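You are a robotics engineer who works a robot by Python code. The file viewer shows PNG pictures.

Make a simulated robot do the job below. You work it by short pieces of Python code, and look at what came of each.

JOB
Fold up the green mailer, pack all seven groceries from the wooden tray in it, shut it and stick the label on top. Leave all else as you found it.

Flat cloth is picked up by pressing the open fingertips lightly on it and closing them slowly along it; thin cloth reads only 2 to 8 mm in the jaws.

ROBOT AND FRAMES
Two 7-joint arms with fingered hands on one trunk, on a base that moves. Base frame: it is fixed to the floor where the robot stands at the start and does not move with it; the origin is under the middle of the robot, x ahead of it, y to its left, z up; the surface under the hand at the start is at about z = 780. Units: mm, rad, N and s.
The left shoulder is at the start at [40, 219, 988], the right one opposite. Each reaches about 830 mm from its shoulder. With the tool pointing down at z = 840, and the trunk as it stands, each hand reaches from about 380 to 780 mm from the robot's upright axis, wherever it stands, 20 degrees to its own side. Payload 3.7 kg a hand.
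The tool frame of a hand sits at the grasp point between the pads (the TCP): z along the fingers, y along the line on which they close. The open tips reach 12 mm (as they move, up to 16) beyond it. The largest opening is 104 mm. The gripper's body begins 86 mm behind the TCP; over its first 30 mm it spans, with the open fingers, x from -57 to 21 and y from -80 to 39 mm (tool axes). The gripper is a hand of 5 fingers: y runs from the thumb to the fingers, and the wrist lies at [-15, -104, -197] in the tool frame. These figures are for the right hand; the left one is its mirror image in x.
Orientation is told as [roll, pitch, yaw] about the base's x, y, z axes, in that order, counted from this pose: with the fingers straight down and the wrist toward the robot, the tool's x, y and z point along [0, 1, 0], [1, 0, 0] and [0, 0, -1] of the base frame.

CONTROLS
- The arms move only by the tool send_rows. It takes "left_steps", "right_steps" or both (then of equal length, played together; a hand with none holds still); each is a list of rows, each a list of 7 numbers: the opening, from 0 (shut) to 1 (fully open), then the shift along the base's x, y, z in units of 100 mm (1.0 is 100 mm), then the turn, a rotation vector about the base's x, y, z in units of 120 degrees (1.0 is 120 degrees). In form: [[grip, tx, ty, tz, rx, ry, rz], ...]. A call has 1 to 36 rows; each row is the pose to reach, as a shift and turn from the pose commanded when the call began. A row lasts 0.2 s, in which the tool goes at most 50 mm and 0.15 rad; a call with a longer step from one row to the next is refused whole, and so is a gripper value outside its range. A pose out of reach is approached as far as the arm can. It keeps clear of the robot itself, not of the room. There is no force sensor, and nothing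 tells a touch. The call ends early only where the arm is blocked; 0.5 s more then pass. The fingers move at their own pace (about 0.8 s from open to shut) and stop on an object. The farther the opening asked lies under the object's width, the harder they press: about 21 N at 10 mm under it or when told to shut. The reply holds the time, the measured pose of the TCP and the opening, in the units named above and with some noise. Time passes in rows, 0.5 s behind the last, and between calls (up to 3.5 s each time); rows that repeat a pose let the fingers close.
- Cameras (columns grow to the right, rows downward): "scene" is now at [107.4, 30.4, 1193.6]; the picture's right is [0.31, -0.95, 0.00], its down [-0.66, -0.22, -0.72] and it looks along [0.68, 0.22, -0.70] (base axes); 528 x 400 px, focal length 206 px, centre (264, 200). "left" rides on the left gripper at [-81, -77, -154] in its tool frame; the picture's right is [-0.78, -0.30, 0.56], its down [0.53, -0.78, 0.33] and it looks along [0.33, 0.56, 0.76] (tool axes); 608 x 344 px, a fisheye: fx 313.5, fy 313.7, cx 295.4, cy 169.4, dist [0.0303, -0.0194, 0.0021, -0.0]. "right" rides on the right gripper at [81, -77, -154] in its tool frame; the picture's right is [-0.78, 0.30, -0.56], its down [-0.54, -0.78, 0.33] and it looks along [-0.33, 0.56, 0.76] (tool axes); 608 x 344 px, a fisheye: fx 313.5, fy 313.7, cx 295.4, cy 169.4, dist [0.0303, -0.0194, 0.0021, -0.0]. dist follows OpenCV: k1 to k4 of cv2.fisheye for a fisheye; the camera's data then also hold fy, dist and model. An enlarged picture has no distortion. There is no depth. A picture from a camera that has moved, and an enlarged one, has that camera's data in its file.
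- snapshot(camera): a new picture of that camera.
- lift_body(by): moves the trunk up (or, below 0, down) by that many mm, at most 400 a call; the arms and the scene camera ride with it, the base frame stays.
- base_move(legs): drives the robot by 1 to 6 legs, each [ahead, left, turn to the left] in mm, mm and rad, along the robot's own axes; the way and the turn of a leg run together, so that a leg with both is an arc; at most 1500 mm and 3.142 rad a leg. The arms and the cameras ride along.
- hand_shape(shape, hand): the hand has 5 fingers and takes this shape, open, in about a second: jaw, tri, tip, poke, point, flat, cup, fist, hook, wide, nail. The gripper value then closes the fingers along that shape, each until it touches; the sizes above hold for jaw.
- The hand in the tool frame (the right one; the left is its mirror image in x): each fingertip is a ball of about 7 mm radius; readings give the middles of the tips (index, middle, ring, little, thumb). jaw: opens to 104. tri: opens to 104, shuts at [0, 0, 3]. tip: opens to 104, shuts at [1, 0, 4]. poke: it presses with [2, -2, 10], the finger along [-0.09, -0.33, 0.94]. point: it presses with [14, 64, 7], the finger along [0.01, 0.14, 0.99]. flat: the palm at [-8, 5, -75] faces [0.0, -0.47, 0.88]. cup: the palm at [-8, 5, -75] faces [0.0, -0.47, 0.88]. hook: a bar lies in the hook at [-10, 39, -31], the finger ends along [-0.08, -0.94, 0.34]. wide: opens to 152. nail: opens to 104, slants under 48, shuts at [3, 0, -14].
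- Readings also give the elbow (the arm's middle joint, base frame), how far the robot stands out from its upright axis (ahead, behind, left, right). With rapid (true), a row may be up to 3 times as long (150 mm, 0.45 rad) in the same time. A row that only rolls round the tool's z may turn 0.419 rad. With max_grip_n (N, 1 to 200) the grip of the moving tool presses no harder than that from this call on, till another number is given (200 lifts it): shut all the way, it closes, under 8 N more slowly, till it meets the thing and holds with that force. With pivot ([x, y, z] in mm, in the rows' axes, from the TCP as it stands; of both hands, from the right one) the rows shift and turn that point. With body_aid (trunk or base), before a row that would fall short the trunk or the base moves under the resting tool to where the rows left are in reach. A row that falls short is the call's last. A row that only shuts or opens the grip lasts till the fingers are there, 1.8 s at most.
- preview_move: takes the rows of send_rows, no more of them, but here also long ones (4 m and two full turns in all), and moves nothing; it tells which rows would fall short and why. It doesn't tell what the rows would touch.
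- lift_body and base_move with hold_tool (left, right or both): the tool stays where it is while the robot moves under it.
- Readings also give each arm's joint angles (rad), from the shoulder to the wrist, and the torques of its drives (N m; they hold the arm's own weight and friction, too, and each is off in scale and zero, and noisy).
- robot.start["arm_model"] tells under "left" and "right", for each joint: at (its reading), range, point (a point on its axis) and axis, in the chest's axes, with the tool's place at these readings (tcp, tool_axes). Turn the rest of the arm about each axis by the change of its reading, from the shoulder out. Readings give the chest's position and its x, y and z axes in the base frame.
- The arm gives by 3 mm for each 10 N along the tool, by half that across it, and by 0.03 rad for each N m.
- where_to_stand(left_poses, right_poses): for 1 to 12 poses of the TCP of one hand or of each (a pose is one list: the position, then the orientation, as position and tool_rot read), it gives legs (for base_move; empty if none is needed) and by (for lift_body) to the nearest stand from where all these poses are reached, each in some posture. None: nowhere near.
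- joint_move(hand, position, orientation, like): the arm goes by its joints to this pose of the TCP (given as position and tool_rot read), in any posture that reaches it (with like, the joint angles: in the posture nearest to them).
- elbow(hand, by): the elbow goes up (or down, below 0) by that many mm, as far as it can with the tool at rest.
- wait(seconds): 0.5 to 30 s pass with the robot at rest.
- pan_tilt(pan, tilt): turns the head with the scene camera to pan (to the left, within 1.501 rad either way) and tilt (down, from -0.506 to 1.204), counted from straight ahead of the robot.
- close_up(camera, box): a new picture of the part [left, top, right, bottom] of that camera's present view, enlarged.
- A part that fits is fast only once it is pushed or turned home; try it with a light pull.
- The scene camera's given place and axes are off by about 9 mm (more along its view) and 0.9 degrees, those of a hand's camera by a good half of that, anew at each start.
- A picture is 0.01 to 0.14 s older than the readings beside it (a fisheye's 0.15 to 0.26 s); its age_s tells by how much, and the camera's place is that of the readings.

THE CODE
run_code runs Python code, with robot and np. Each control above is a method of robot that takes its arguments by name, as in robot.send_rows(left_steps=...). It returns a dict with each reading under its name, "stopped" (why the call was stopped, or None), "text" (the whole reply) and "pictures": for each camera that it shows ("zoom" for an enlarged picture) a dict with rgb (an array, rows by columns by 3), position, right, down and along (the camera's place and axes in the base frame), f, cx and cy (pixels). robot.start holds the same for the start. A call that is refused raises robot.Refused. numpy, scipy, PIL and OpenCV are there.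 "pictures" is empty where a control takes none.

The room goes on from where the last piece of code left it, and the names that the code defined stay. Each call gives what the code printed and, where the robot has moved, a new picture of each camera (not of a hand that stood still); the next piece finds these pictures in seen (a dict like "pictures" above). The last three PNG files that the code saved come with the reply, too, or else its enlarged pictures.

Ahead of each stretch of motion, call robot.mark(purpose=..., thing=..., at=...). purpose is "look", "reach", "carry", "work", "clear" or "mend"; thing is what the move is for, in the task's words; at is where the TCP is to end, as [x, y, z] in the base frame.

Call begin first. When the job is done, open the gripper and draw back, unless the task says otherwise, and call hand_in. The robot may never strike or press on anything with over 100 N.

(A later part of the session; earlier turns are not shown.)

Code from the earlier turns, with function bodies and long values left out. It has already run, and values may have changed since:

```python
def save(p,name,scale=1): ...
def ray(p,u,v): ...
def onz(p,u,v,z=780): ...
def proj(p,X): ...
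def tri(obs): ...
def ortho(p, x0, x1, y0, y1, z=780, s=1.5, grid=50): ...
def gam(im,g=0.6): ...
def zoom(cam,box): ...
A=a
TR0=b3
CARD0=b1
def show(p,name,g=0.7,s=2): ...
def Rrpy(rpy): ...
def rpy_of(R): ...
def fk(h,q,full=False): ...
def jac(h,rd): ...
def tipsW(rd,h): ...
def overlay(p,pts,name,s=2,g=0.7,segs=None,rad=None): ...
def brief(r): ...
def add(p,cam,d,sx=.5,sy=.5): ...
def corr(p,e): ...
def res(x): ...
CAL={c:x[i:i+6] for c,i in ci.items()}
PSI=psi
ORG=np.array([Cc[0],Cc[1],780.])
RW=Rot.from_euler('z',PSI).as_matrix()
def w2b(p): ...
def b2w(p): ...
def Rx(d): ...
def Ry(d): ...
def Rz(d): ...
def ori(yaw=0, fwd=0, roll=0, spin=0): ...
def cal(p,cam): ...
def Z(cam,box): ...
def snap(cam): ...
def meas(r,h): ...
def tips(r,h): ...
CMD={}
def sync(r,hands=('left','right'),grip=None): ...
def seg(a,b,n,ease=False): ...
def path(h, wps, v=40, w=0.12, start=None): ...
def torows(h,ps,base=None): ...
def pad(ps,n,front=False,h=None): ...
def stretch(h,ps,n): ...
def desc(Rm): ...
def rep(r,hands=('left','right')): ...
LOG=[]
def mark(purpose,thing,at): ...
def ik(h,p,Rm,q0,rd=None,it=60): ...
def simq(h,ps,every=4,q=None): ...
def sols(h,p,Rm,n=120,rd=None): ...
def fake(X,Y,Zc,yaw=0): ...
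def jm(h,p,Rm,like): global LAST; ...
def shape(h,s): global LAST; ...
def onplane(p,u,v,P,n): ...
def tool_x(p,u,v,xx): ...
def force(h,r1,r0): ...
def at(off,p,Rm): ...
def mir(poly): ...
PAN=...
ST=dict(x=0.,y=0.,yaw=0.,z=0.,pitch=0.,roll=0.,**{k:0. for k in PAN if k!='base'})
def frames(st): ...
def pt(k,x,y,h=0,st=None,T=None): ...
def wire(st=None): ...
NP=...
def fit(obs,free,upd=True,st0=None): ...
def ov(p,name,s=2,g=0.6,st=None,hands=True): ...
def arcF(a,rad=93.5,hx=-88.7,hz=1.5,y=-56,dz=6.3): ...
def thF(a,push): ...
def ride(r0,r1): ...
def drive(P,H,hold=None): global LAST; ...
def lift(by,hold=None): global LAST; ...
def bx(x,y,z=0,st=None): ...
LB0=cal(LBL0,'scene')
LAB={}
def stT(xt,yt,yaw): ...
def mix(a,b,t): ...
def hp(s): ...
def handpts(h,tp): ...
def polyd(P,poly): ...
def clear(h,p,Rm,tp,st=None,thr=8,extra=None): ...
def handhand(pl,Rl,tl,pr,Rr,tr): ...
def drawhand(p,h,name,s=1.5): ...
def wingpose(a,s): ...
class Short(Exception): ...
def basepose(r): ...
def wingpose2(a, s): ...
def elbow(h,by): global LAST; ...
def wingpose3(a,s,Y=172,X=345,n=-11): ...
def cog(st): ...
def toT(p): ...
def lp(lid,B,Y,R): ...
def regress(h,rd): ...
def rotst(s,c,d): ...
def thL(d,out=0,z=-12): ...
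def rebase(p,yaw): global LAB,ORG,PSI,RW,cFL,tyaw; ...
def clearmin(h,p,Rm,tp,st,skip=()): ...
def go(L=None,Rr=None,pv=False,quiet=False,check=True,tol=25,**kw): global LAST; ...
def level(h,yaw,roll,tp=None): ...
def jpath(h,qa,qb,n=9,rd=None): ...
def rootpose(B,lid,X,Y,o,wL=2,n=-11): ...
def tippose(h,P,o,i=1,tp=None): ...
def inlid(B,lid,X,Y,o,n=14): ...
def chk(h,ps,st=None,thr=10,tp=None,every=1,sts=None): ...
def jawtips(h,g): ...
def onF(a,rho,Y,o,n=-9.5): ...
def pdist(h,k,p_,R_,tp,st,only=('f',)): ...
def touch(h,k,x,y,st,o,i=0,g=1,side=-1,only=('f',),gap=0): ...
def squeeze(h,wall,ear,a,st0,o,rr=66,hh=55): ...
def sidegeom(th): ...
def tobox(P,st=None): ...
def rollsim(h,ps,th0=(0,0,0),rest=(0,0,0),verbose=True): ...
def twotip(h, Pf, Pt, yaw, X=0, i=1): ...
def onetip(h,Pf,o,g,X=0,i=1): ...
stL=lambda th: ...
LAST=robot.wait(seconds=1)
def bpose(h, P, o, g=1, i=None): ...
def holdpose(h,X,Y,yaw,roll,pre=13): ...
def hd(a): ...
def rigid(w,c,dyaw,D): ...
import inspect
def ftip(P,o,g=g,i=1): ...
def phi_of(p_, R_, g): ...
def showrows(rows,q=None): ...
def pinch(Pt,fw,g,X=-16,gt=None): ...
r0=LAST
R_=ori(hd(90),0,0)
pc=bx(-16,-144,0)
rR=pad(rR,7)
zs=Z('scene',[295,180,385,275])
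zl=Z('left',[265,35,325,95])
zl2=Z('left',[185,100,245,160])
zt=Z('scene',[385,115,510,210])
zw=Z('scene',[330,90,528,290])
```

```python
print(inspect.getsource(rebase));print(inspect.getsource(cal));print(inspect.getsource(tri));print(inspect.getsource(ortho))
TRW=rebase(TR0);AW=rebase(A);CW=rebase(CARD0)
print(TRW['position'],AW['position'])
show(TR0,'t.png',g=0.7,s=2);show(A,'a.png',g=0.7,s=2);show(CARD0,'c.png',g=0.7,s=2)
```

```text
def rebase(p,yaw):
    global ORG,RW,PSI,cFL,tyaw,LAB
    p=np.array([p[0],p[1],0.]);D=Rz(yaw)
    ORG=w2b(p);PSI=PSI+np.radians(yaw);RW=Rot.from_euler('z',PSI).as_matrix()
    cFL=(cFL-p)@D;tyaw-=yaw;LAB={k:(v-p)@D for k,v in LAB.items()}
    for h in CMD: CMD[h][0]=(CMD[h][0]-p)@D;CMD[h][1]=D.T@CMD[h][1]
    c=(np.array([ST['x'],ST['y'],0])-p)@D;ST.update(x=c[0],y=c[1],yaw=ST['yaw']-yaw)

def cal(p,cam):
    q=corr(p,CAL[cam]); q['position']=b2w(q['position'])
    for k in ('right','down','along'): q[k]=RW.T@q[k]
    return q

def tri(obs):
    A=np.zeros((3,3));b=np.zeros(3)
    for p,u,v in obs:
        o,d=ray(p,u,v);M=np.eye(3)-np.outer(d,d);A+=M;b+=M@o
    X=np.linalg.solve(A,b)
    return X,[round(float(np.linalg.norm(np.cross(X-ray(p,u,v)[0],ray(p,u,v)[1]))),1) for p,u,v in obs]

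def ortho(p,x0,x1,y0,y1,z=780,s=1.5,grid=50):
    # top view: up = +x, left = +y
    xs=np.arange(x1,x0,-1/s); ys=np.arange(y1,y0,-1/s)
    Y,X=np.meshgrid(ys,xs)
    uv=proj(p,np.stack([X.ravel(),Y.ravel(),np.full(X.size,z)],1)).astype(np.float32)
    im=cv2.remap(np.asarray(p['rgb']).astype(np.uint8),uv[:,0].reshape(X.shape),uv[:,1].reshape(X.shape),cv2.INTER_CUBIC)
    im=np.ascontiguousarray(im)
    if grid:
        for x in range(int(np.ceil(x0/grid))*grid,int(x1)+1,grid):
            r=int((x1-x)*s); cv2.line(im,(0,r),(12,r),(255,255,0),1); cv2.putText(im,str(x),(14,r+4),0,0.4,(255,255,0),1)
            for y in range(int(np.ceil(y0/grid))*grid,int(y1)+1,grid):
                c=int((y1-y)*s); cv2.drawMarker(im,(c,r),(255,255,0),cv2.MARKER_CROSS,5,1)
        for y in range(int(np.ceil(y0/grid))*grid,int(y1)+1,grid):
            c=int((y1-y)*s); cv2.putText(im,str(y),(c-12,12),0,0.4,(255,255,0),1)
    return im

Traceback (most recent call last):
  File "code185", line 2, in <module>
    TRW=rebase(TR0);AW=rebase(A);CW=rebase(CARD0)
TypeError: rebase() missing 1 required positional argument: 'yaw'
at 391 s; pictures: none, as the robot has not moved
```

```python
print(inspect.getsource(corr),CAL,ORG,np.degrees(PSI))
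TRW=cal(TR0,'scene');AW=cal(A,'scene');CW=cal(CARD0,'scene')
print(TRW['position'],AW['position'],LB0['position'],LAB)
show(TR0,'t.png',g=0.7,s=2);show(A,'a.png',g=0.7,s=2);show(CARD0,'c.png',g=0.7,s=2)
```

```text
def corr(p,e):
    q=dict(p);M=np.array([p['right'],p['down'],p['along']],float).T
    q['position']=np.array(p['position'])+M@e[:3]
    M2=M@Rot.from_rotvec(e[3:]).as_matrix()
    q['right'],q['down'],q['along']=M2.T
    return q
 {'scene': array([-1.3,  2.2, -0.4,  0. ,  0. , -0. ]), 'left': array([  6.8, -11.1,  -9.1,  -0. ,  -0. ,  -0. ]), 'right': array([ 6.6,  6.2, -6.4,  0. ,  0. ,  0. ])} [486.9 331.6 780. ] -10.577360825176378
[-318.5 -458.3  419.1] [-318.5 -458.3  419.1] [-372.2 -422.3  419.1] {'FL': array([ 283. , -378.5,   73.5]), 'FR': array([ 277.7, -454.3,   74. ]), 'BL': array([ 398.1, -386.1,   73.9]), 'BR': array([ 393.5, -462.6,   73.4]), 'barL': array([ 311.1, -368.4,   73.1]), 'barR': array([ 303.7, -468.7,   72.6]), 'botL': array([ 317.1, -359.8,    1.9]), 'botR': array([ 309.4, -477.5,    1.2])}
at 391 s; pictures: t.png, a.png, c.png
```

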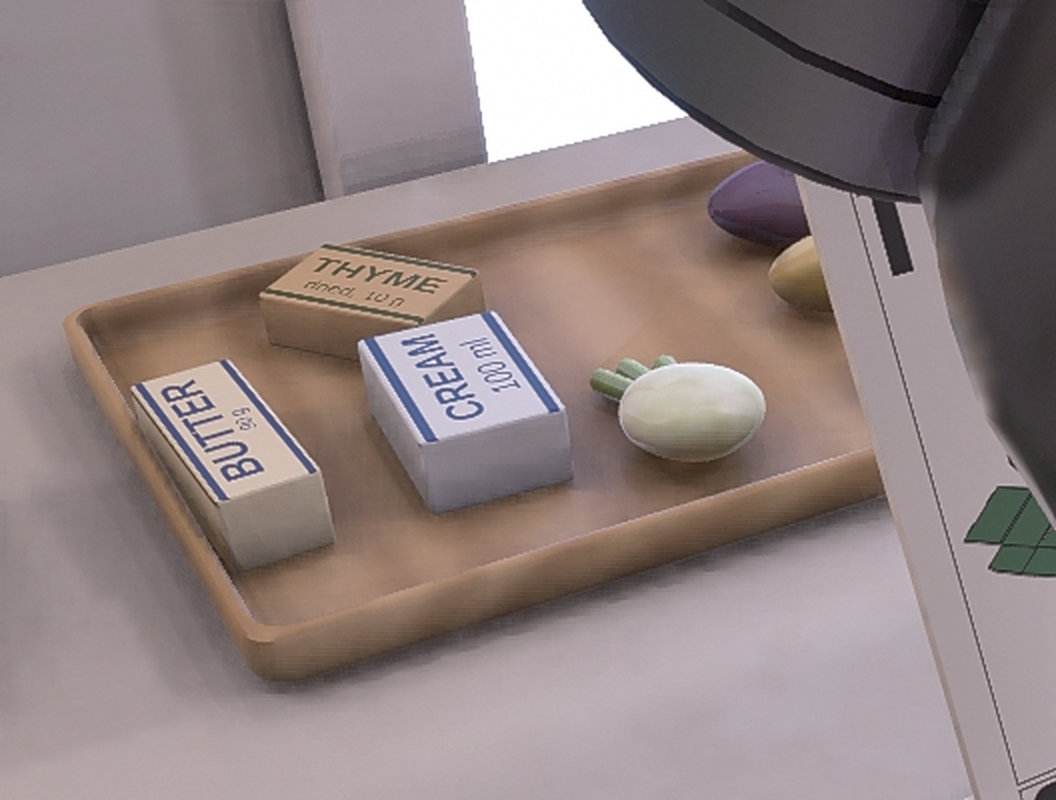

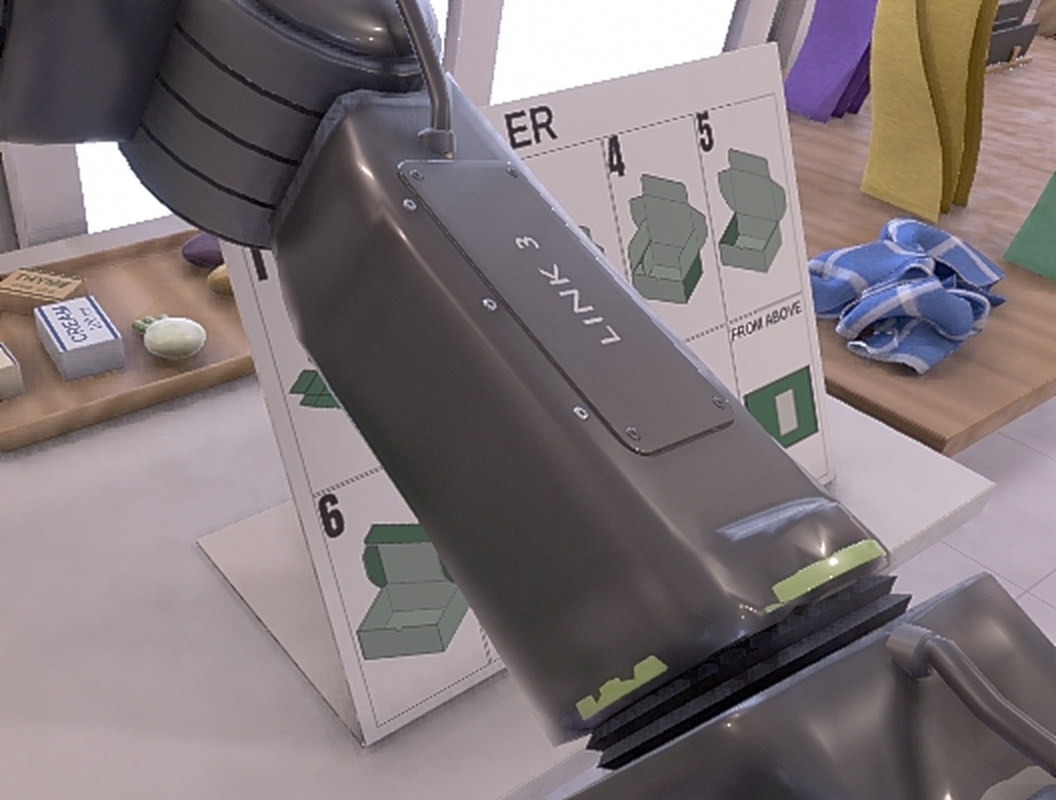

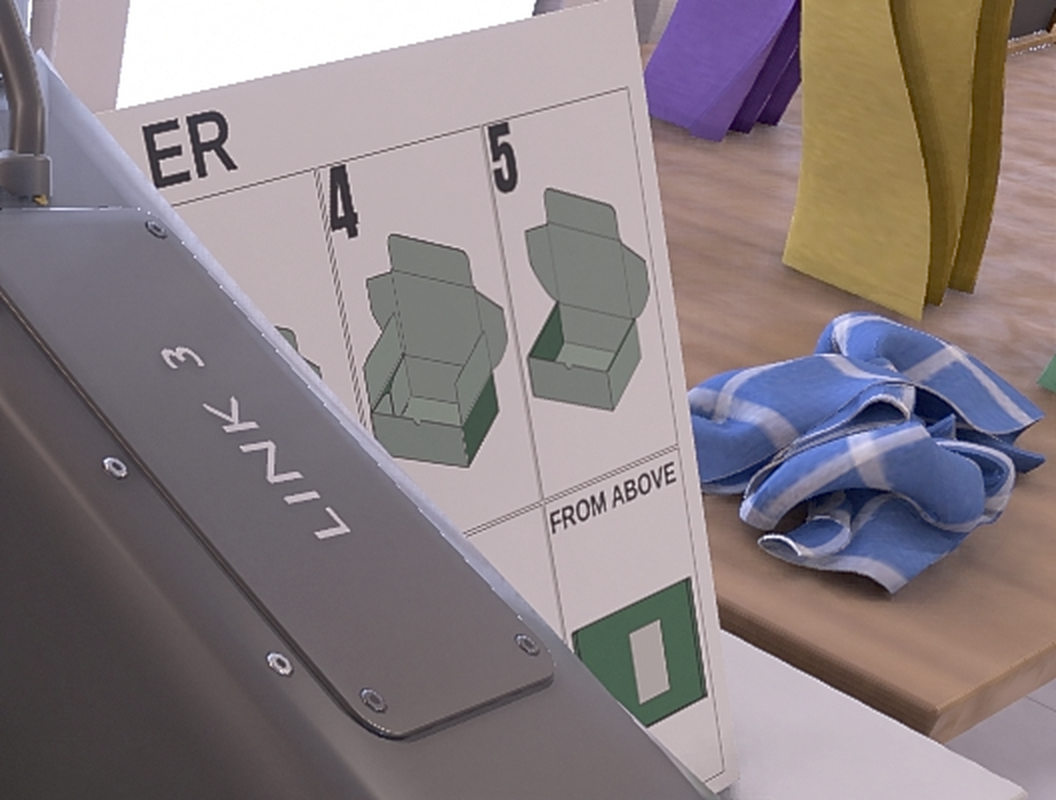

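```python
def T2(a,b,pa=TRW,pb=zt): 
    X,r=tri([(pa,a[0]/2,a[1]/2),(pb,b[0]/2,b[1]/2)]);return X,r
G={}
for k,a,b in [('bu_BL',(132,385),(162,264)),('bu_BR',(227,360),(223,262)),('bu_FR',(318,469),(322,360)),('bu_FL',(218,505),(256,362)),('bu_FLb',(243,570),(248,408)),('bu_FRb',(333,543),(293,407)),
 ('cr_BL',(358,340),(326,275)),('cr_BR',(494,310),(424,277)),('cr_FR',(564,407),(503,367)),('cr_FL',(420,445),(397,365)),('cr_FLb',(436,513),(366,411)),('cr_FRb',(573,478),(470,414)),
 ('th_BL',(325,244),(256,196)),('th_BR',(478,270),(384,246)),('th_FR',(420,323),(352,274)),('th_FL',(260,294),(216,220)),
 ('fen',(692,411),(589,394)),('fenS',(598,380),(497,347)),('fenS3',(664,360),(542,350)),('purL',(708,207),(559,250)),('yelL',(768,277),(625,317)),('trBL',(68,312),(68,200)),('trFL',(252,640),(277,460))]:
    X,r=T2(a,b);G[k]=X;print(k,X.round(1),r)
for k,(u,v),z in [('pur',(617,252),25),('yel',(694,319),25),('red',(795,398),25),('trFR',(980,460),20),('trBR',(648,203),20)]:
    G[k]=onz(zt,u/2,v/2,z);print(k,G[k].round())
for u,v in [(365,745),(833,480),(197,543)]: print('card',onz(AW,u/2,v/2,2).round())
for u,v in [(995,648),(866,524)]: print('card',onz(zw,u/2,v/2,2).round())
print('tablecorner',onz(AW,995/2,484/2,0).round(), onz(zt,970/2,161/2,0).round())
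```

```text
bu_BL [ 405.4 -565.8   33.8] [0.3, 0.3]
bu_BR [ 408.9 -600.    32.4] [0.1, 0.1]
bu_FR [ 318.7 -602.5   33.2] [0.4, 0.4]
bu_FL [ 315.  -568.    33.8] [0.2, 0.2]
bu_FLb [ 304.  -568.5   14.7] [0.2, 0.2]
bu_FRb [ 316.2 -601.4    6.5] [0.3, 0.3]
cr_BL [ 391.8 -643.1   35.5] [0.2, 0.2]
cr_BR [ 392.2 -694.9   33.5] [0.4, 0.4]
cr_FR [ 313.9 -688.2   32.5] [0.4, 0.4]
cr_FL [ 314.2 -636.3   33.6] [0.6, 0.6]
cr_FLb [ 315.1 -637.6    5.9] [0.4, 0.4]
cr_FRb [ 311.6 -687.1    6. ] [0.1, 0.1]
th_BL [ 491.1 -663.6   25.6] [0.5, 0.5]
th_BR [ 440.  -707.    24.6] [0.6, 0.6]
th_FR [ 409.  -671.5   26. ] [0.5, 0.5]
th_FL [ 466.1 -629.1   24.7] [0.2, 0.2]
fen [ 306.7 -732.7   21.3] [0.2, 0.2]
fenS [ 349.6 -715.4   19. ] [0.8, 0.8]
fenS3 [ 354.8 -744.5   15. ] [0.2, 0.2]
purL [ 447.9 -810.6   19.8] [2.5, 2.5]
yelL [ 383.2 -804.    18.5] [2.1, 2.1]
trBL [ 498.3 -564.3   19.7] [1.1, 1.1]
trFL [ 259.6 -558.    17.5] [0.4, 0.4]
pur [ 432. -827.   25.]
yel [ 367. -824.   25.]
red [ 299. -825.   25.]
trFR [ 256. -884.   20.]
trBR [ 493. -889.   20.]
card [ -96. -643.    2.]
card [  -95. -1060.     2.]
card [  91. -640.    2.]
card [ -97. -645.    2.]
card [  13. -636.    2.]
tablecorner [ -159. -1159.     0.] [  581. -1158.    -0.]
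at 391 s; pictures: none, as the robot has not moved
```

```python
def wts(L=None,Rr=None):
    kw={}
    if L: kw['left_poses']=[w2b(p).tolist()+rpy_of(RW@R_).tolist() for p,R_ in L]
    if Rr: kw['right_poses']=[w2b(p).tolist()+rpy_of(RW@R_).tolist() for p,R_ in Rr]
    r=robot.where_to_stand(**kw);legs=r.get('legs');by=r.get('by')
    if legs is None: return r.get('text','')[:200]
    p0,h0=basepose(LAST);p0=np.array(p0,float)
    for a,l,t in legs:
        V=np.eye(2) if abs(t)<1e-4 else np.array([[np.sin(t),-(1-np.cos(t))],[1-np.cos(t),np.sin(t)]])/t
        p0[:2]+=Rz(h0)[:2,:2]@(V@[a,l]);h0+=np.degrees(t)
    return p0[:2].round(),round(h0),by,legs
for X in (300,380,440,500,560,620):
    print(X,'R',wts(Rr=[(np.array([X,-300,25.]),ori(0,0,0))]))
for o in [(0,0,0),(-30,0,0),(-30,15,0),(-45,15,0)]:
    print(o,'R',wts(Rr=[(np.array([440,-833,22.]),ori(*o))]));print(o,'L',wts(L=[(np.array([440,-833,22.]),ori(*o))]))
```

```text
300 R (array([-277.,  -99.]), 0, 0.0, [[225.0, -150.0, 0.0]])
380 R (array([-277.,  -99.]), 15, 0.0, [[225.0, -150.0, 0.0], [0.0, 0.0, 0.262]])
440 R (array([-202., -174.]), 15, 0.0, [[300.0, -225.0, 0.0], [0.0, 0.0, 0.262]])
500 R (array([-202., -174.]), 30, 0.0, [[300.0, -225.0, 0.0], [0.0, 0.0, 0.524]])
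560 R (array([-202., -174.]), 30, 0.0, [[300.0, -225.0, 0.0], [0.0, 0.0, 0.524]])
620 R (array([248., 351.]), -15, 0.0, [[750.0, 300.0, 0.0], [0.0, 0.0, -0.262]])
(0, 0, 0) R (array([-127., -399.]), 0, 0.0, [[375.0, -450.0, 0.0]])
(0, 0, 0) L (array([-127., -774.]), -15, 100.0, [[375.0, -825.0, 0.0], [0.0, 0.0, -0.262]])
(-30, 0, 0) R (array([-127., -399.]), 0, 0.0, [[375.0, -450.0, 0.0]])
(-30, 0, 0) L (array([-202., -699.]), -30, 0.0, [[300.0, -750.0, 0.0], [0.0, 0.0, -0.524]])
(-30, 15, 0) R (array([-127., -324.]), 0, 0.0, [[375.0, -375.0, 0.0]])
(-30, 15, 0) L (array([-202., -624.]), -30, 0.0, [[300.0, -675.0, 0.0], [0.0, 0.0, -0.524]])
(-45, 15, 0) R (array([-127., -324.]), 0, 0.0, [[375.0, -375.0, 0.0]])
(-45, 15, 0) L (array([-202., -624.]), -30, 0.0, [[300.0, -675.0, 0.0], [0.0, 0.0, -0.524]])
at 394 s; pictures: scene
```

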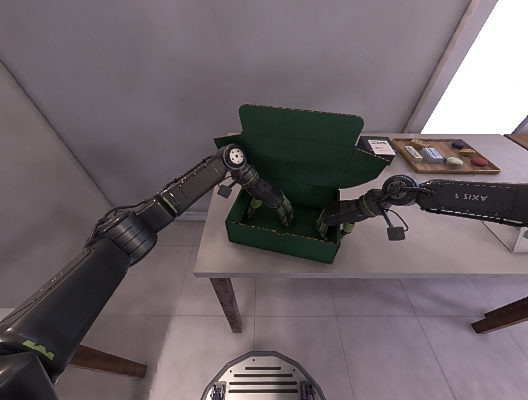

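```python
res=[]
for i,r in enumerate(LOG):
    for cam,pp in (r.get('pictures') or {}).items():
        if cam not in ('left','right'): continue
        c=np.array(r['chest position'])
        for dz in (-100,-300,-450):
            P=c+[0,0,dz];d=P-np.array(pp['position']);ca=d@np.array(pp['along'])/np.linalg.norm(d)
            if ca<0.2: continue
            uv=proj(pp,P)[0]
            if 0<uv[0]<608 and 0<uv[1]<344: res.append((i,cam,dz,uv.round().tolist()))
print(len(LOG),res[:60])
```

```text
85 []
at 394 s; pictures: none, as the robot has not moved
```

```python
pr=snap('right');pl=snap('left');ps=snap('scene')
z1=Z('right',[0,0,200,260]);show(z1,'r.png',g=0.7,s=1.5)
z2=Z('left',[440,0,608,200]);show(z2,'l.png',g=0.7,s=1.5)
z3=Z('scene',[190,320,340,400]);show(z3,'s.png',g=0.7,s=2)
print(robot.start['text'][:1500]); print(robot.start['arm_model']['right'])
```

```text
time: 0.0
left_position: [347.2, 354.9, 987.9]
left_tool_rot: [-0.002, 0.0, 0.003]
left_grip_width: 103.6
left_shape: jaw
left_fingertips: [[-6.6, 58.0, 3.3], [11.2, 59.4, 4.3], [28.2, 60.2, 0.1], [42.5, 57.1, -19.8], [-0.4, -59.2, 2.4]]
left_joint angles: [0.309, 1.726, 0.384, 2.171, 1.716, -1.522, 0.654]
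left_joint torques: [4.48, 8.59, 4.39, -2.47, -0.43, 1.04, 0.16]
left_elbow: [38.4, 530.9, 1047.2]
right_position: [523.9, 6.4, 1001.0]
right_tool_rot: [-0.001, 0.004, -0.001]
right_grip_width: 103.7
right_shape: jaw
right_fingertips: [[5.6, 58.7, 3.1], [-10.6, 59.0, 3.9], [-28.1, 59.2, 0.0], [-43.0, 57.3, -19.4], [-0.1, -59.0, 2.1]]
right_joint angles: [1.958, 0.237, -1.4, 1.459, -1.831, 1.646, -1.951]
right_joint torques: [16.13, 2.8, 5.88, -1.56, -0.6, -0.08, 0.0]
right_elbow: [328.1, -273.3, 1110.6]
trunk travel left (down, up): [-225.0, 246.0]
robot x, y, heading: [1.0, 1.2, -0.004]
stands out: [600.0, 428.0, 605.0, 339.0]
chest position: [0.2, 0.6, 988.0]
chest axes: [[1.0, 0.0, -0.0007], [0.0, 1.0, -0.0018], [0.0007, 0.0018, 1.0]]
head pan, tilt: [0.316, 0.771]
{'at': [1.95913, 0.23789, -1.40045, 1.45944, -1.8312, 1.64637, -1.95145], 'range': [[-1.15192, 2.96706], [-0.40143, 2.56563], [-2.56563, 2.56563], [0.03491, 2.51327], [-2.86234, 2.86234], [-2.00713, 2.00713], [-3.00197, 3.00197]], 'point': [[39.3, -152.4, 0.3], [39.3, -220.9, 0.2], [124.9, -243.4, 35.3], [327.5, -276.7, 121.9], [368.5, -196.8, 155.5], [418.2, -12.7, 212.5], [451.3, -12.5, 168.5]], 'axis': [[0.0, -1.0, -0.0018], [0.3793, 0.0017, -0.9253], [0.8992, -0.2363, 0.3682], [-0.4107, -0.1663, 0.8965], [0.2496, 0.9251, 0.286], [-0.7415, 0.3726, -0.5579], [0.6021, 0.0027, -0.7984]], 'slides': [False, False, False, False, False, False, False], 'tcp': [522.7, 3.0, 15.3], 'tool_axes': [[-0.0007, 1.0, 0.0029], [1.0, 0.0007, 0.0004], [0.0004, 0.0029, -1.0]]}
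at 397 s; pictures: r.png, l.png, s.png
```

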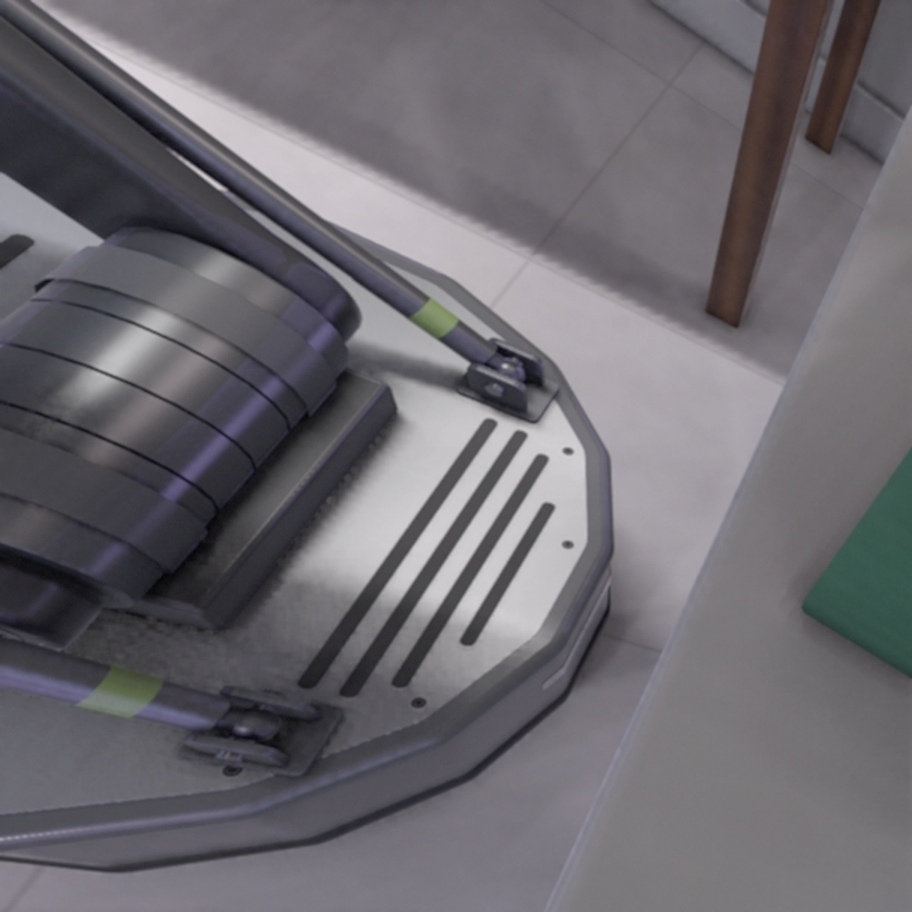

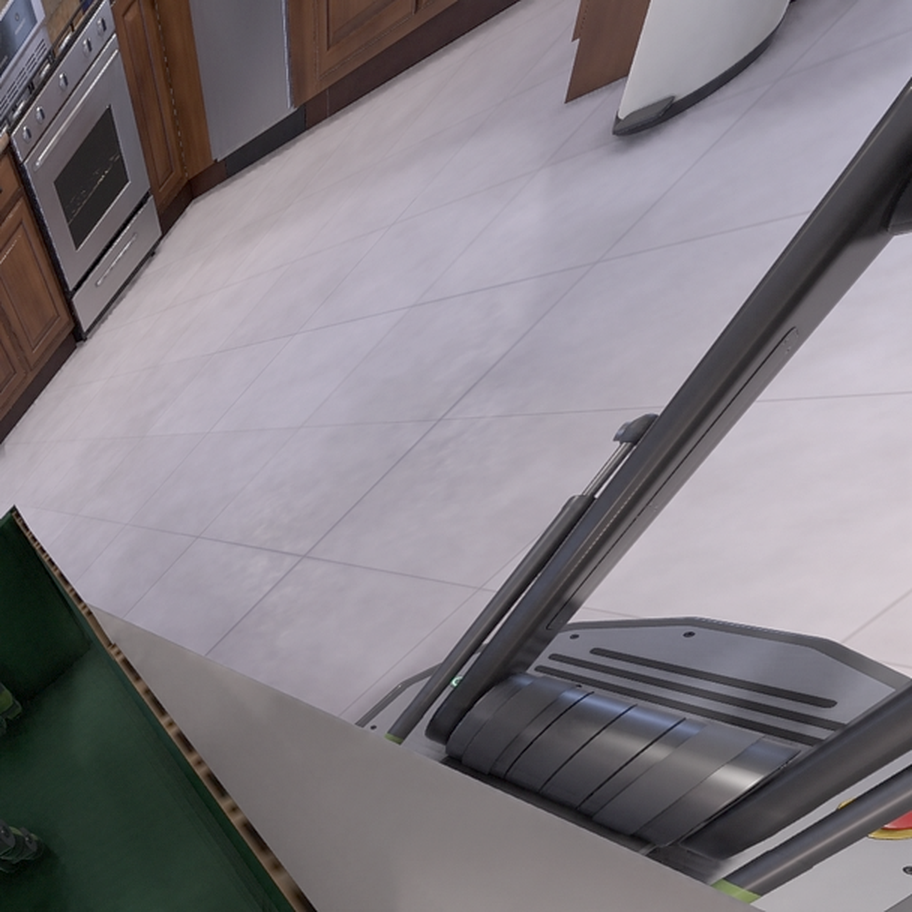

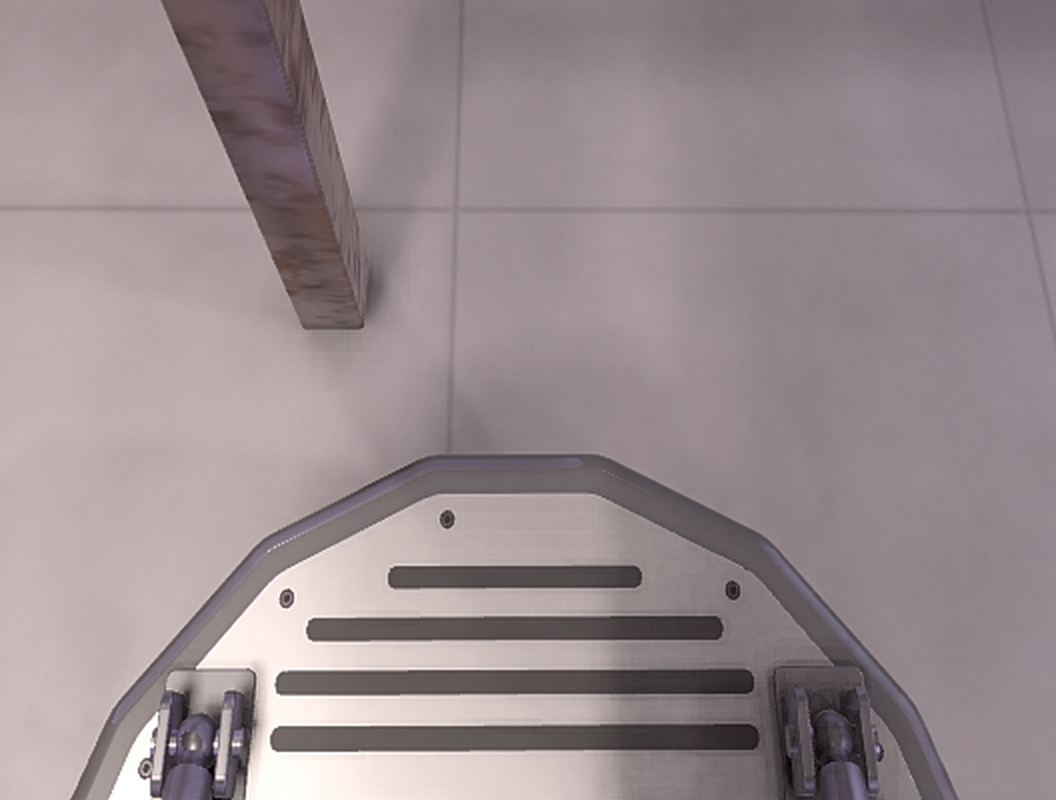

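```python
ST.update(RO=90,RB=90,RI=90,eFR=90,eBR=90,B=89,F=90,lid=17,y=-12)
zs=Z('scene',[200,80,420,300]);ov(zs,'s.png',s=2,g=0.5,hands=False)
print({k:v for k,v in NP.items() if k in ('FLc','FRc','FWl','FWr','notchL','notchR','BWl','BWr','lidLc','lidRc','lidLf','lidRf','flapL','flapR','wL1','wL2','wR1','wR2','ROf','ROb','LOf')})
```

```text
{'FLc': ('base', -98.5, 141), 'FRc': ('base', -98.5, -141), 'FWl': ('F', -189.2, 141), 'FWr': ('F', -189.2, -141), 'notchL': ('F', -189.2, 11), 'notchR': ('F', -189.2, -11), 'BWl': ('B', 192.5, 141), 'BWr': ('B', 192.5, -141), 'lidLc': ('lid', 192.5, 133), 'lidRc': ('lid', 192.5, -133), 'lidLf': ('lid', 378, 133), 'lidRf': ('lid', 378, -133), 'flapL': ('flap', 457.5, 116), 'flapR': ('flap', 457.5, -116), 'LOf': ('LO', -97.3, 237), 'wL1': ('wL', 271, 215.4), 'wL2': ('wL', 342.5, 215.4), 'ROb': ('RO', 97.3, -237), 'ROf': ('RO', -97.3, -237), 'wR1': ('wR', 271, -215.4), 'wR2': ('wR', 342.5, -215.4)}
at 399 s; pictures: s.png
```

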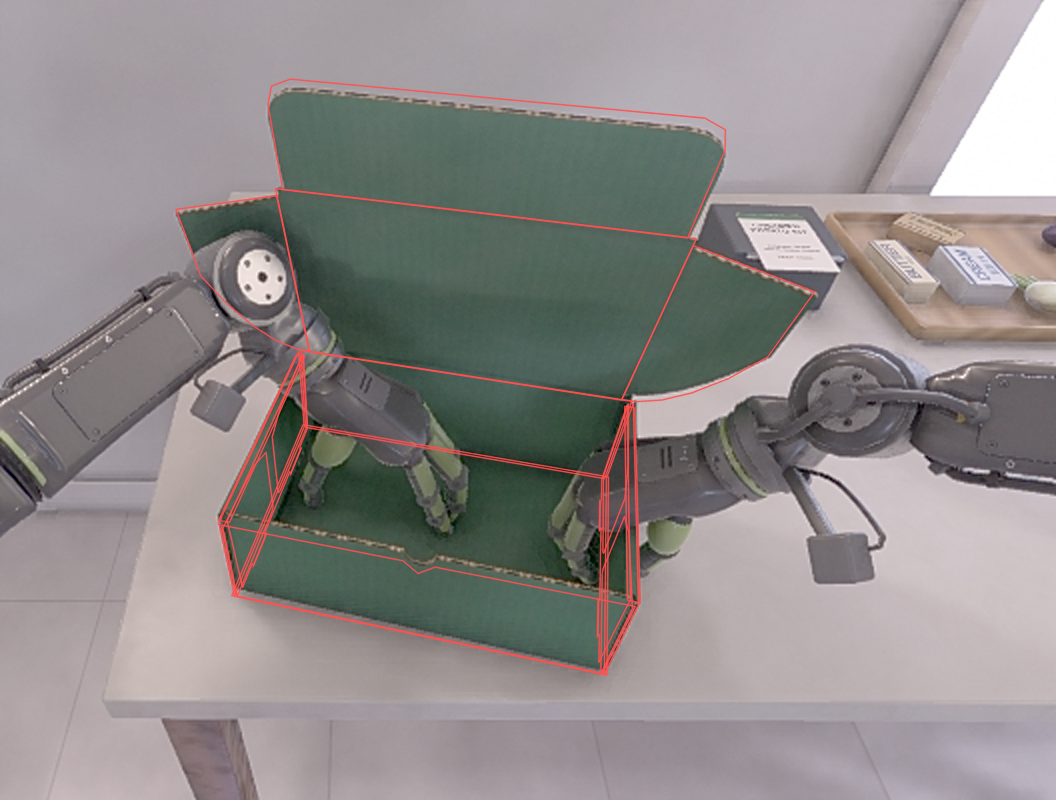

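```python
def firsttouch(h,p0,d,R_,g,st,pans=('lid','flap','wL','wR')):
    X0,rad,nm=handpts(h,jawtips(h,g));T=frames(st)
    for s in np.arange(0,300,1.):
        X=X0@R_.T+p0+d*s
        for k in pans:
            Ti=np.linalg.inv(T[k]);dd=polyd(X@Ti[:3,:3].T+Ti[:3,3],PAN[k][3])-rad;i=dd.argmin()
            if dd[i]<0: return p0+d*s,k,nm[i],tobox(X[i]).round()
ex=Rz(ST['yaw'])[:,0]
for o in [(-104,2,8),(-80,20,10),(-50,30,5),(-30,35,0)]:
    R_=ori(*o)
    for a in (17,0,-22):
        r_=firsttouch('left',bx(-60,30,175),ex,R_,0.6,dict(ST,lid=a));print(o,a,tobox(r_[0]).round(),r_[1:])
WL=[(bx(-2,50,50),ori(-102,2,0),0.9),(bx(-15,50,125),ori(-92,8,4),0.75),(bx(5,45,165),ori(-65,25,5),0.6),(bx(75,35,175),ori(-45,35,0),0.6)]
rL=path('left',WL);chk('left',rL,thr=5)
```

```text
(-104, 2, 8) 17 [ -1.  30. 175.] ('flap', 'wrist', array([ -9., 125., 350.]))
(-104, 2, 8) 0 [ 55.  30. 175.] ('lid', 'f3_8', array([ 94.,  -8., 199.]))
(-104, 2, 8) -22 [ 96.  30. 175.] ('lid', 'f3_8', array([135.,  -8., 199.]))
(-80, 20, 10) 17 [  8.  30. 175.] ('lid', 'f3_1', array([ 39.,  35., 271.]))
(-80, 20, 10) 0 [ 48.  30. 175.] ('lid', 'f3_8', array([ 94.,  17., 211.]))
(-80, 20, 10) -22 [ 94.  30. 175.] ('lid', 'f3_8', array([140.,  17., 211.]))
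(-50, 30, 5) 17 [ 15.  30. 175.] ('lid', 'f3_8', array([ 58.,  46., 212.]))
(-50, 30, 5) 0 [ 50.  30. 175.] ('lid', 'f3_8', array([ 93.,  46., 212.]))
(-50, 30, 5) -22 [ 92.  30. 175.] ('lid', 'f2_8', array([134.,  31., 197.]))
(-30, 35, 0) 17 [ 21.  30. 175.] ('lid', 'f1_5', array([ 52.,  32., 229.]))
(-30, 35, 0) 0 [ 56.  30. 175.] ('lid', 'f2_8', array([ 94.,  47., 198.]))
(-30, 35, 0) -22 [ 97.  30. 175.] ('lid', 'f2_8', array([135.,  47., 198.]))
0 [ 5. 37. 26.]  [1.1, 0.2, -1.0, 1.1, 1.6, -1.4, -1.0] [-177.  323.  183.] ['lid:fore=1', 'wL:wrist=-2', 'wL:fore=-6']
1 [ 1. 37. 50.]  [1.1, 0.3, -1.0, 1.2, 1.6, -1.4, -1.0] [-177.  334.  188.] ['lid:fore=5', 'wL:wrist=2', 'wL:fore=-2']
2 [-5. 39. 88.]  [1.1, 0.3, -1.0, 1.4, 1.6, -1.4, -0.8] [-182.  356.  191.] []
3 [-11.  40. 125.]  [1.1, 0.4, -0.9, 1.5, 1.6, -1.3, -0.7] [-186.  374.  197.] []
4 [ -8.  38. 133.]  [1.1, 0.4, -0.9, 1.6, 1.5, -1.3, -0.6] [-192.  383.  191.] []
5 [ -4.  36. 141.]  [1.1, 0.4, -0.9, 1.7, 1.5, -1.2, -0.5] [-198.  392.  186.] []
6 [ -0.  34. 149.]  [1.1, 0.5, -0.9, 1.7, 1.4, -1.1, -0.4] [-204.  399.  180.] []
7 [  3.  33. 157.]  [1.0, 0.5, -0.8, 1.8, 1.3, -1.0, -0.3] [-210.  404.  174.] []
8 [  7.  31. 165.]  [1.0, 0.5, -0.8, 1.8, 1.2, -1.0, -0.2] [-216.  408.  168.] []
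9 [ 23.  24. 168.]  [1.0, 0.5, -0.8, 1.8, 1.1, -0.9, -0.1] [-215.  400.  162.] ['lid:f1_4=3', 'lid:f2_4=-5', 'lid:f3_4=-9', 'lid:palm=-1', 'flap:f2_0=5', 'flap:f3_0=-3', 'flap:palm=-1']
10 [ 40.  18. 170.]  [1.0, 0.4, -0.8, 1.8, 1.0, -0.9, 0.0] [-214.  390.  155.] ['lid:f0_6=1', 'lid:f1_2=-9', 'lid:f2_0=-10', 'lid:f3_0=-5', 'lid:palm=-14', 'flap:f1_0=1', 'flap:f2_0=-1', 'flap:f3_0=-1', 'flap:palm=-9']
11 [ 56.  11. 172.]  [0.9, 0.4, -0.8, 1.8, 0.9, -0.9, 0.1] [-213.  378.  147.] ['lid:f0_2=-9', 'lid:f1_0=-6', 'lid:f2_0=2', 'lid:palm=-15', 'flap:f0_0=1', 'flap:f1_0=0', 'flap:palm=-8']
12 [ 73.   5. 175.]  [0.9, 0.3, -0.8, 1.7, 0.7, -0.9, 0.2] [-213.  363.  139.] ['lid:f0_0=-4', 'lid:palm=-16', 'flap:f0_0=2', 'flap:palm=-10']
at 399 s; pictures: none, as the robot has not moved
```

```python
R_=ori(-48,33,0);pe=firsttouch('left',bx(-60,30,175),ex,R_,0.6,dict(ST,lid=-20))[0];print(tobox(pe))
WL=[(bx(-2,50,50),ori(-102,2,0),0.9),(bx(-15,50,125),ori(-92,8,4),0.75),(bx(8,42,165),ori(-66,24,4),0.6),(pe,R_,0.6,5)]
rL=path('left',WL);rL=pad(rL,len(rL)+3)
pR=meas(LAST,'right')[0]
rR=path('right',[(np.array([CMD['right'][0][0]+1.5,CMD['right'][0][1]+1.5,14]),None,0,3)])
mark('work','lid of the green mailer',pe)
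go(L=rL,Rr=rR,max_grip_n=200)
ps=snap('scene');ov(ps,'s.png',st=dict(ST,lid=-20))
```

```text
[ 88.  30. 175.]
t 403.8 stopped None
 left p [ 84.2  -2.2 173.6] err [ 0.   1.1 -1.4] yfr [-48.1  33.    0.2] w 63.4 jaw q [0.97, 0.32, -0.81, 1.68, 0.82, -0.88, 0.15] elb [-200.  356.  148.]
 right p [ -55.6 -142.1   13.2] err [ 0.3  1.9 -0.8] yfr [76.5 -0.3 -0.3] w 8.9 jaw q [1.8, 0.97, -2.19, 1.8, -0.99, 0.62, 2.22] elb [-265. -420.  342.]
at 404 s; pictures: scene, right, left, s.png
```

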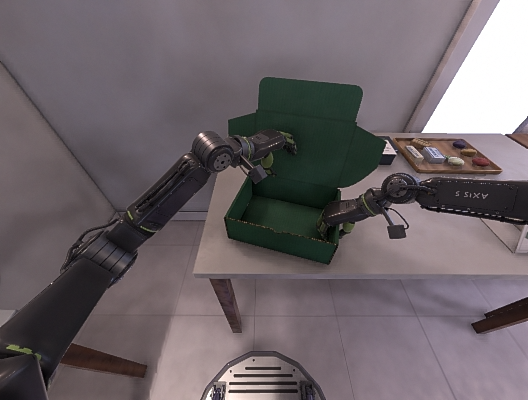

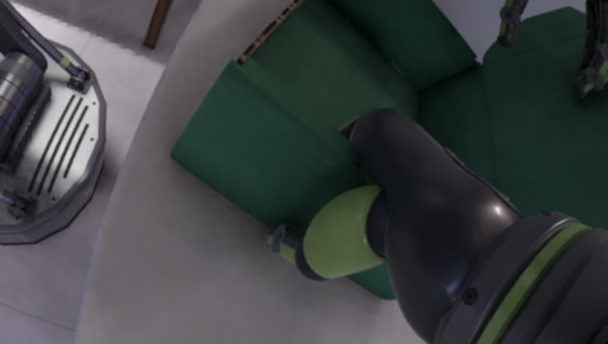

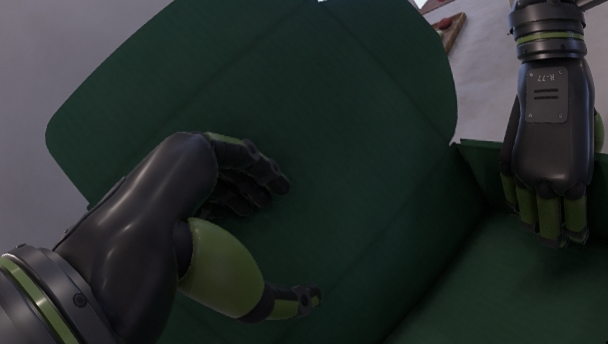

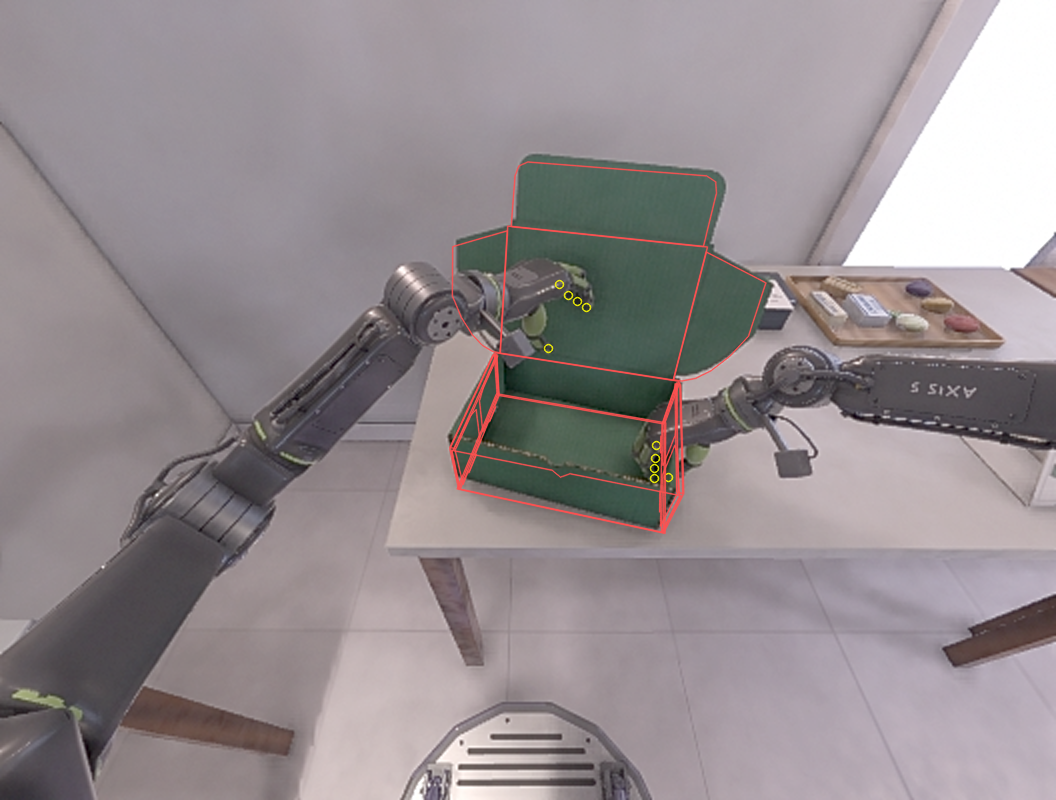

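```python
c0=np.array([ST['x'],ST['y'],0]);D=np.array([85,-45,0])-c0;dy=-ST['yaw']
tgt=rigid(CMD['right'],c0,dy,D);print(tgt[0],desc(tgt[1]))
rR=path('right',[(tgt[0],tgt[1],0,8)]);rR=[list(CMD['right'])]*2+rR
rL=path('left',[(np.array([35,30,190.]),ori(-45,28,0),0.6,4)])
simq('right',rR,every=9)
mark('carry','green mailer',tgt[0])
go(L=rL,Rr=rR)
ST.update(x=85,y=-45,yaw=0,lid=0)
ps=snap('scene');ov(ps,'s.png')
```

```text
[  69.5 -184.5   14. ] [90. -0.  0.]
0 [ -55.9 -144.1   14. ] [1.79, 0.97, -2.19, 1.8, -0.98, 0.63, 2.21] 0.0 [-266. -422.  338.]
9 [  69.5 -184.5   14. ] [1.55, 0.64, -1.93, 0.93, -0.67, 1.17, 1.59] 0.0 [-191. -343.  295.]
t 406.8 stopped None
 left p [ 34.7  29.7 189.6] err [-0.3 -0.3 -0.4] yfr [-44.8  28.1   0.1] w 63.4 jaw q [0.97, 0.41, -0.78, 1.92, 0.77, -1.11, 0.32] elb [-205.  385.  154.]
 right p [  68.2 -186.1   13.9] err [-1.3 -1.6 -0.1] yfr [90.  -0.3  0.2] w 8.3 jaw q [1.56, 0.65, -1.92, 0.95, -0.69, 1.17, 1.6] elb [-194. -342.  295.]
at 407 s; pictures: scene, right, left, s.png
```

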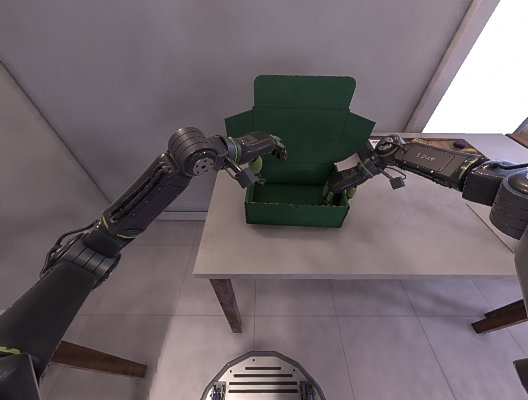

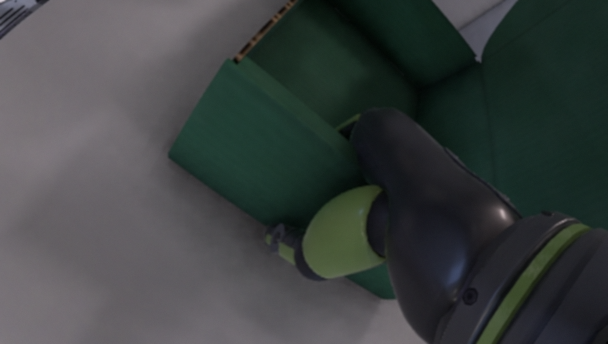

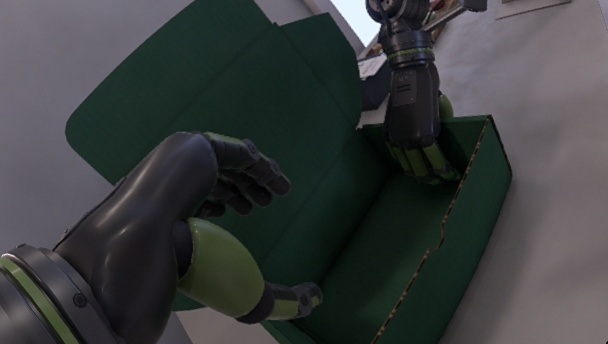

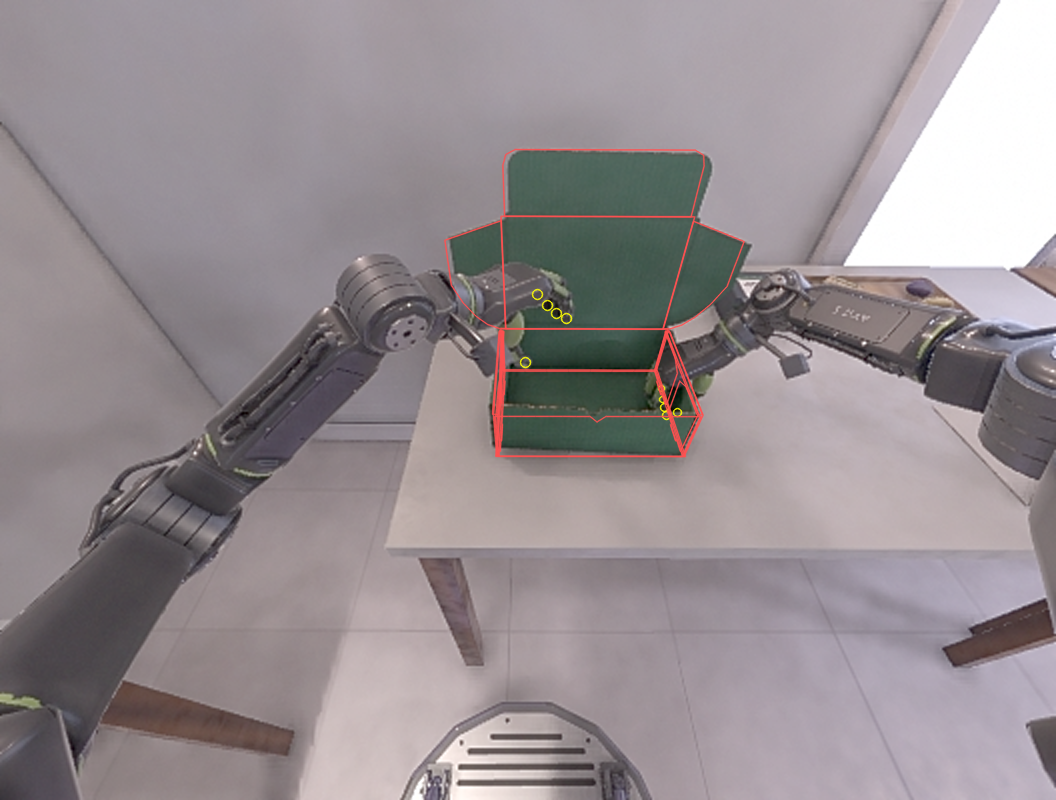

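```python
p0=CMD['right'][0]
WR=[(p0+[0,0,4],None,0.3,3),(p0+[0,-2,115],ori(88,4,0),0.45)]
rR=path('right',WR);chk('right',rR,thr=3)
mark('clear','green mailer',WR[-1][0])
go(Rr=rR)
zl=Z('left',[330,80,540,300]);show(zl,'l.png',g=0.4,s=1.6)
zr=Z('right',[130,0,430,260]);show(zr,'r.png',g=0.4,s=1.6)
zs=Z('scene',[215,130,385,250]);ov(zs,'s.png',g=0.5,hands=False)
```

```text
0 [  69. -184.   15.]  [1.6, 0.6, -1.9, 0.9, -0.7, 1.2, 1.6] [-192. -345.  295.] ['base:f0_8=1', 'base:f1_8=1', 'eFR:th10=2', 'RO:th10=-1', 'RB:palm=3', 'RI:f0_8=-0', 'RI:f1_8=-0', 'RI:f2_8=1', 'RI:f3_8=2']
1 [  69. -184.   17.]  [1.6, 0.6, -1.9, 0.9, -0.7, 1.2, 1.6] [-192. -345.  296.] ['base:f0_8=3', 'base:f1_8=2']
2 [  69. -184.   18.]  [1.6, 0.6, -1.9, 0.9, -0.7, 1.2, 1.6] [-192. -345.  297.] []
3 [  69. -185.   55.]  [1.6, 0.7, -1.9, 1.0, -0.7, 1.2, 1.6] [-197. -353.  314.] []
4 [  69. -186.   92.]  [1.7, 0.7, -1.9, 1.0, -0.7, 1.3, 1.7] [-202. -359.  329.] []
5 [  69. -186.  129.]  [1.7, 0.7, -1.9, 1.0, -0.6, 1.3, 1.7] [-206. -362.  344.] []
t 408.5 stopped None
 right p [  68.3 -186.9  129.9] err [-1.1 -0.4  0.9] yfr [88.   4.   0.3] w 44.0 jaw q [1.74, 0.72, -1.87, 1.01, -0.66, 1.3, 1.74] elb [-207. -361.  344.]
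at 408 s; pictures: scene, right, l.png, r.png, s.png
```

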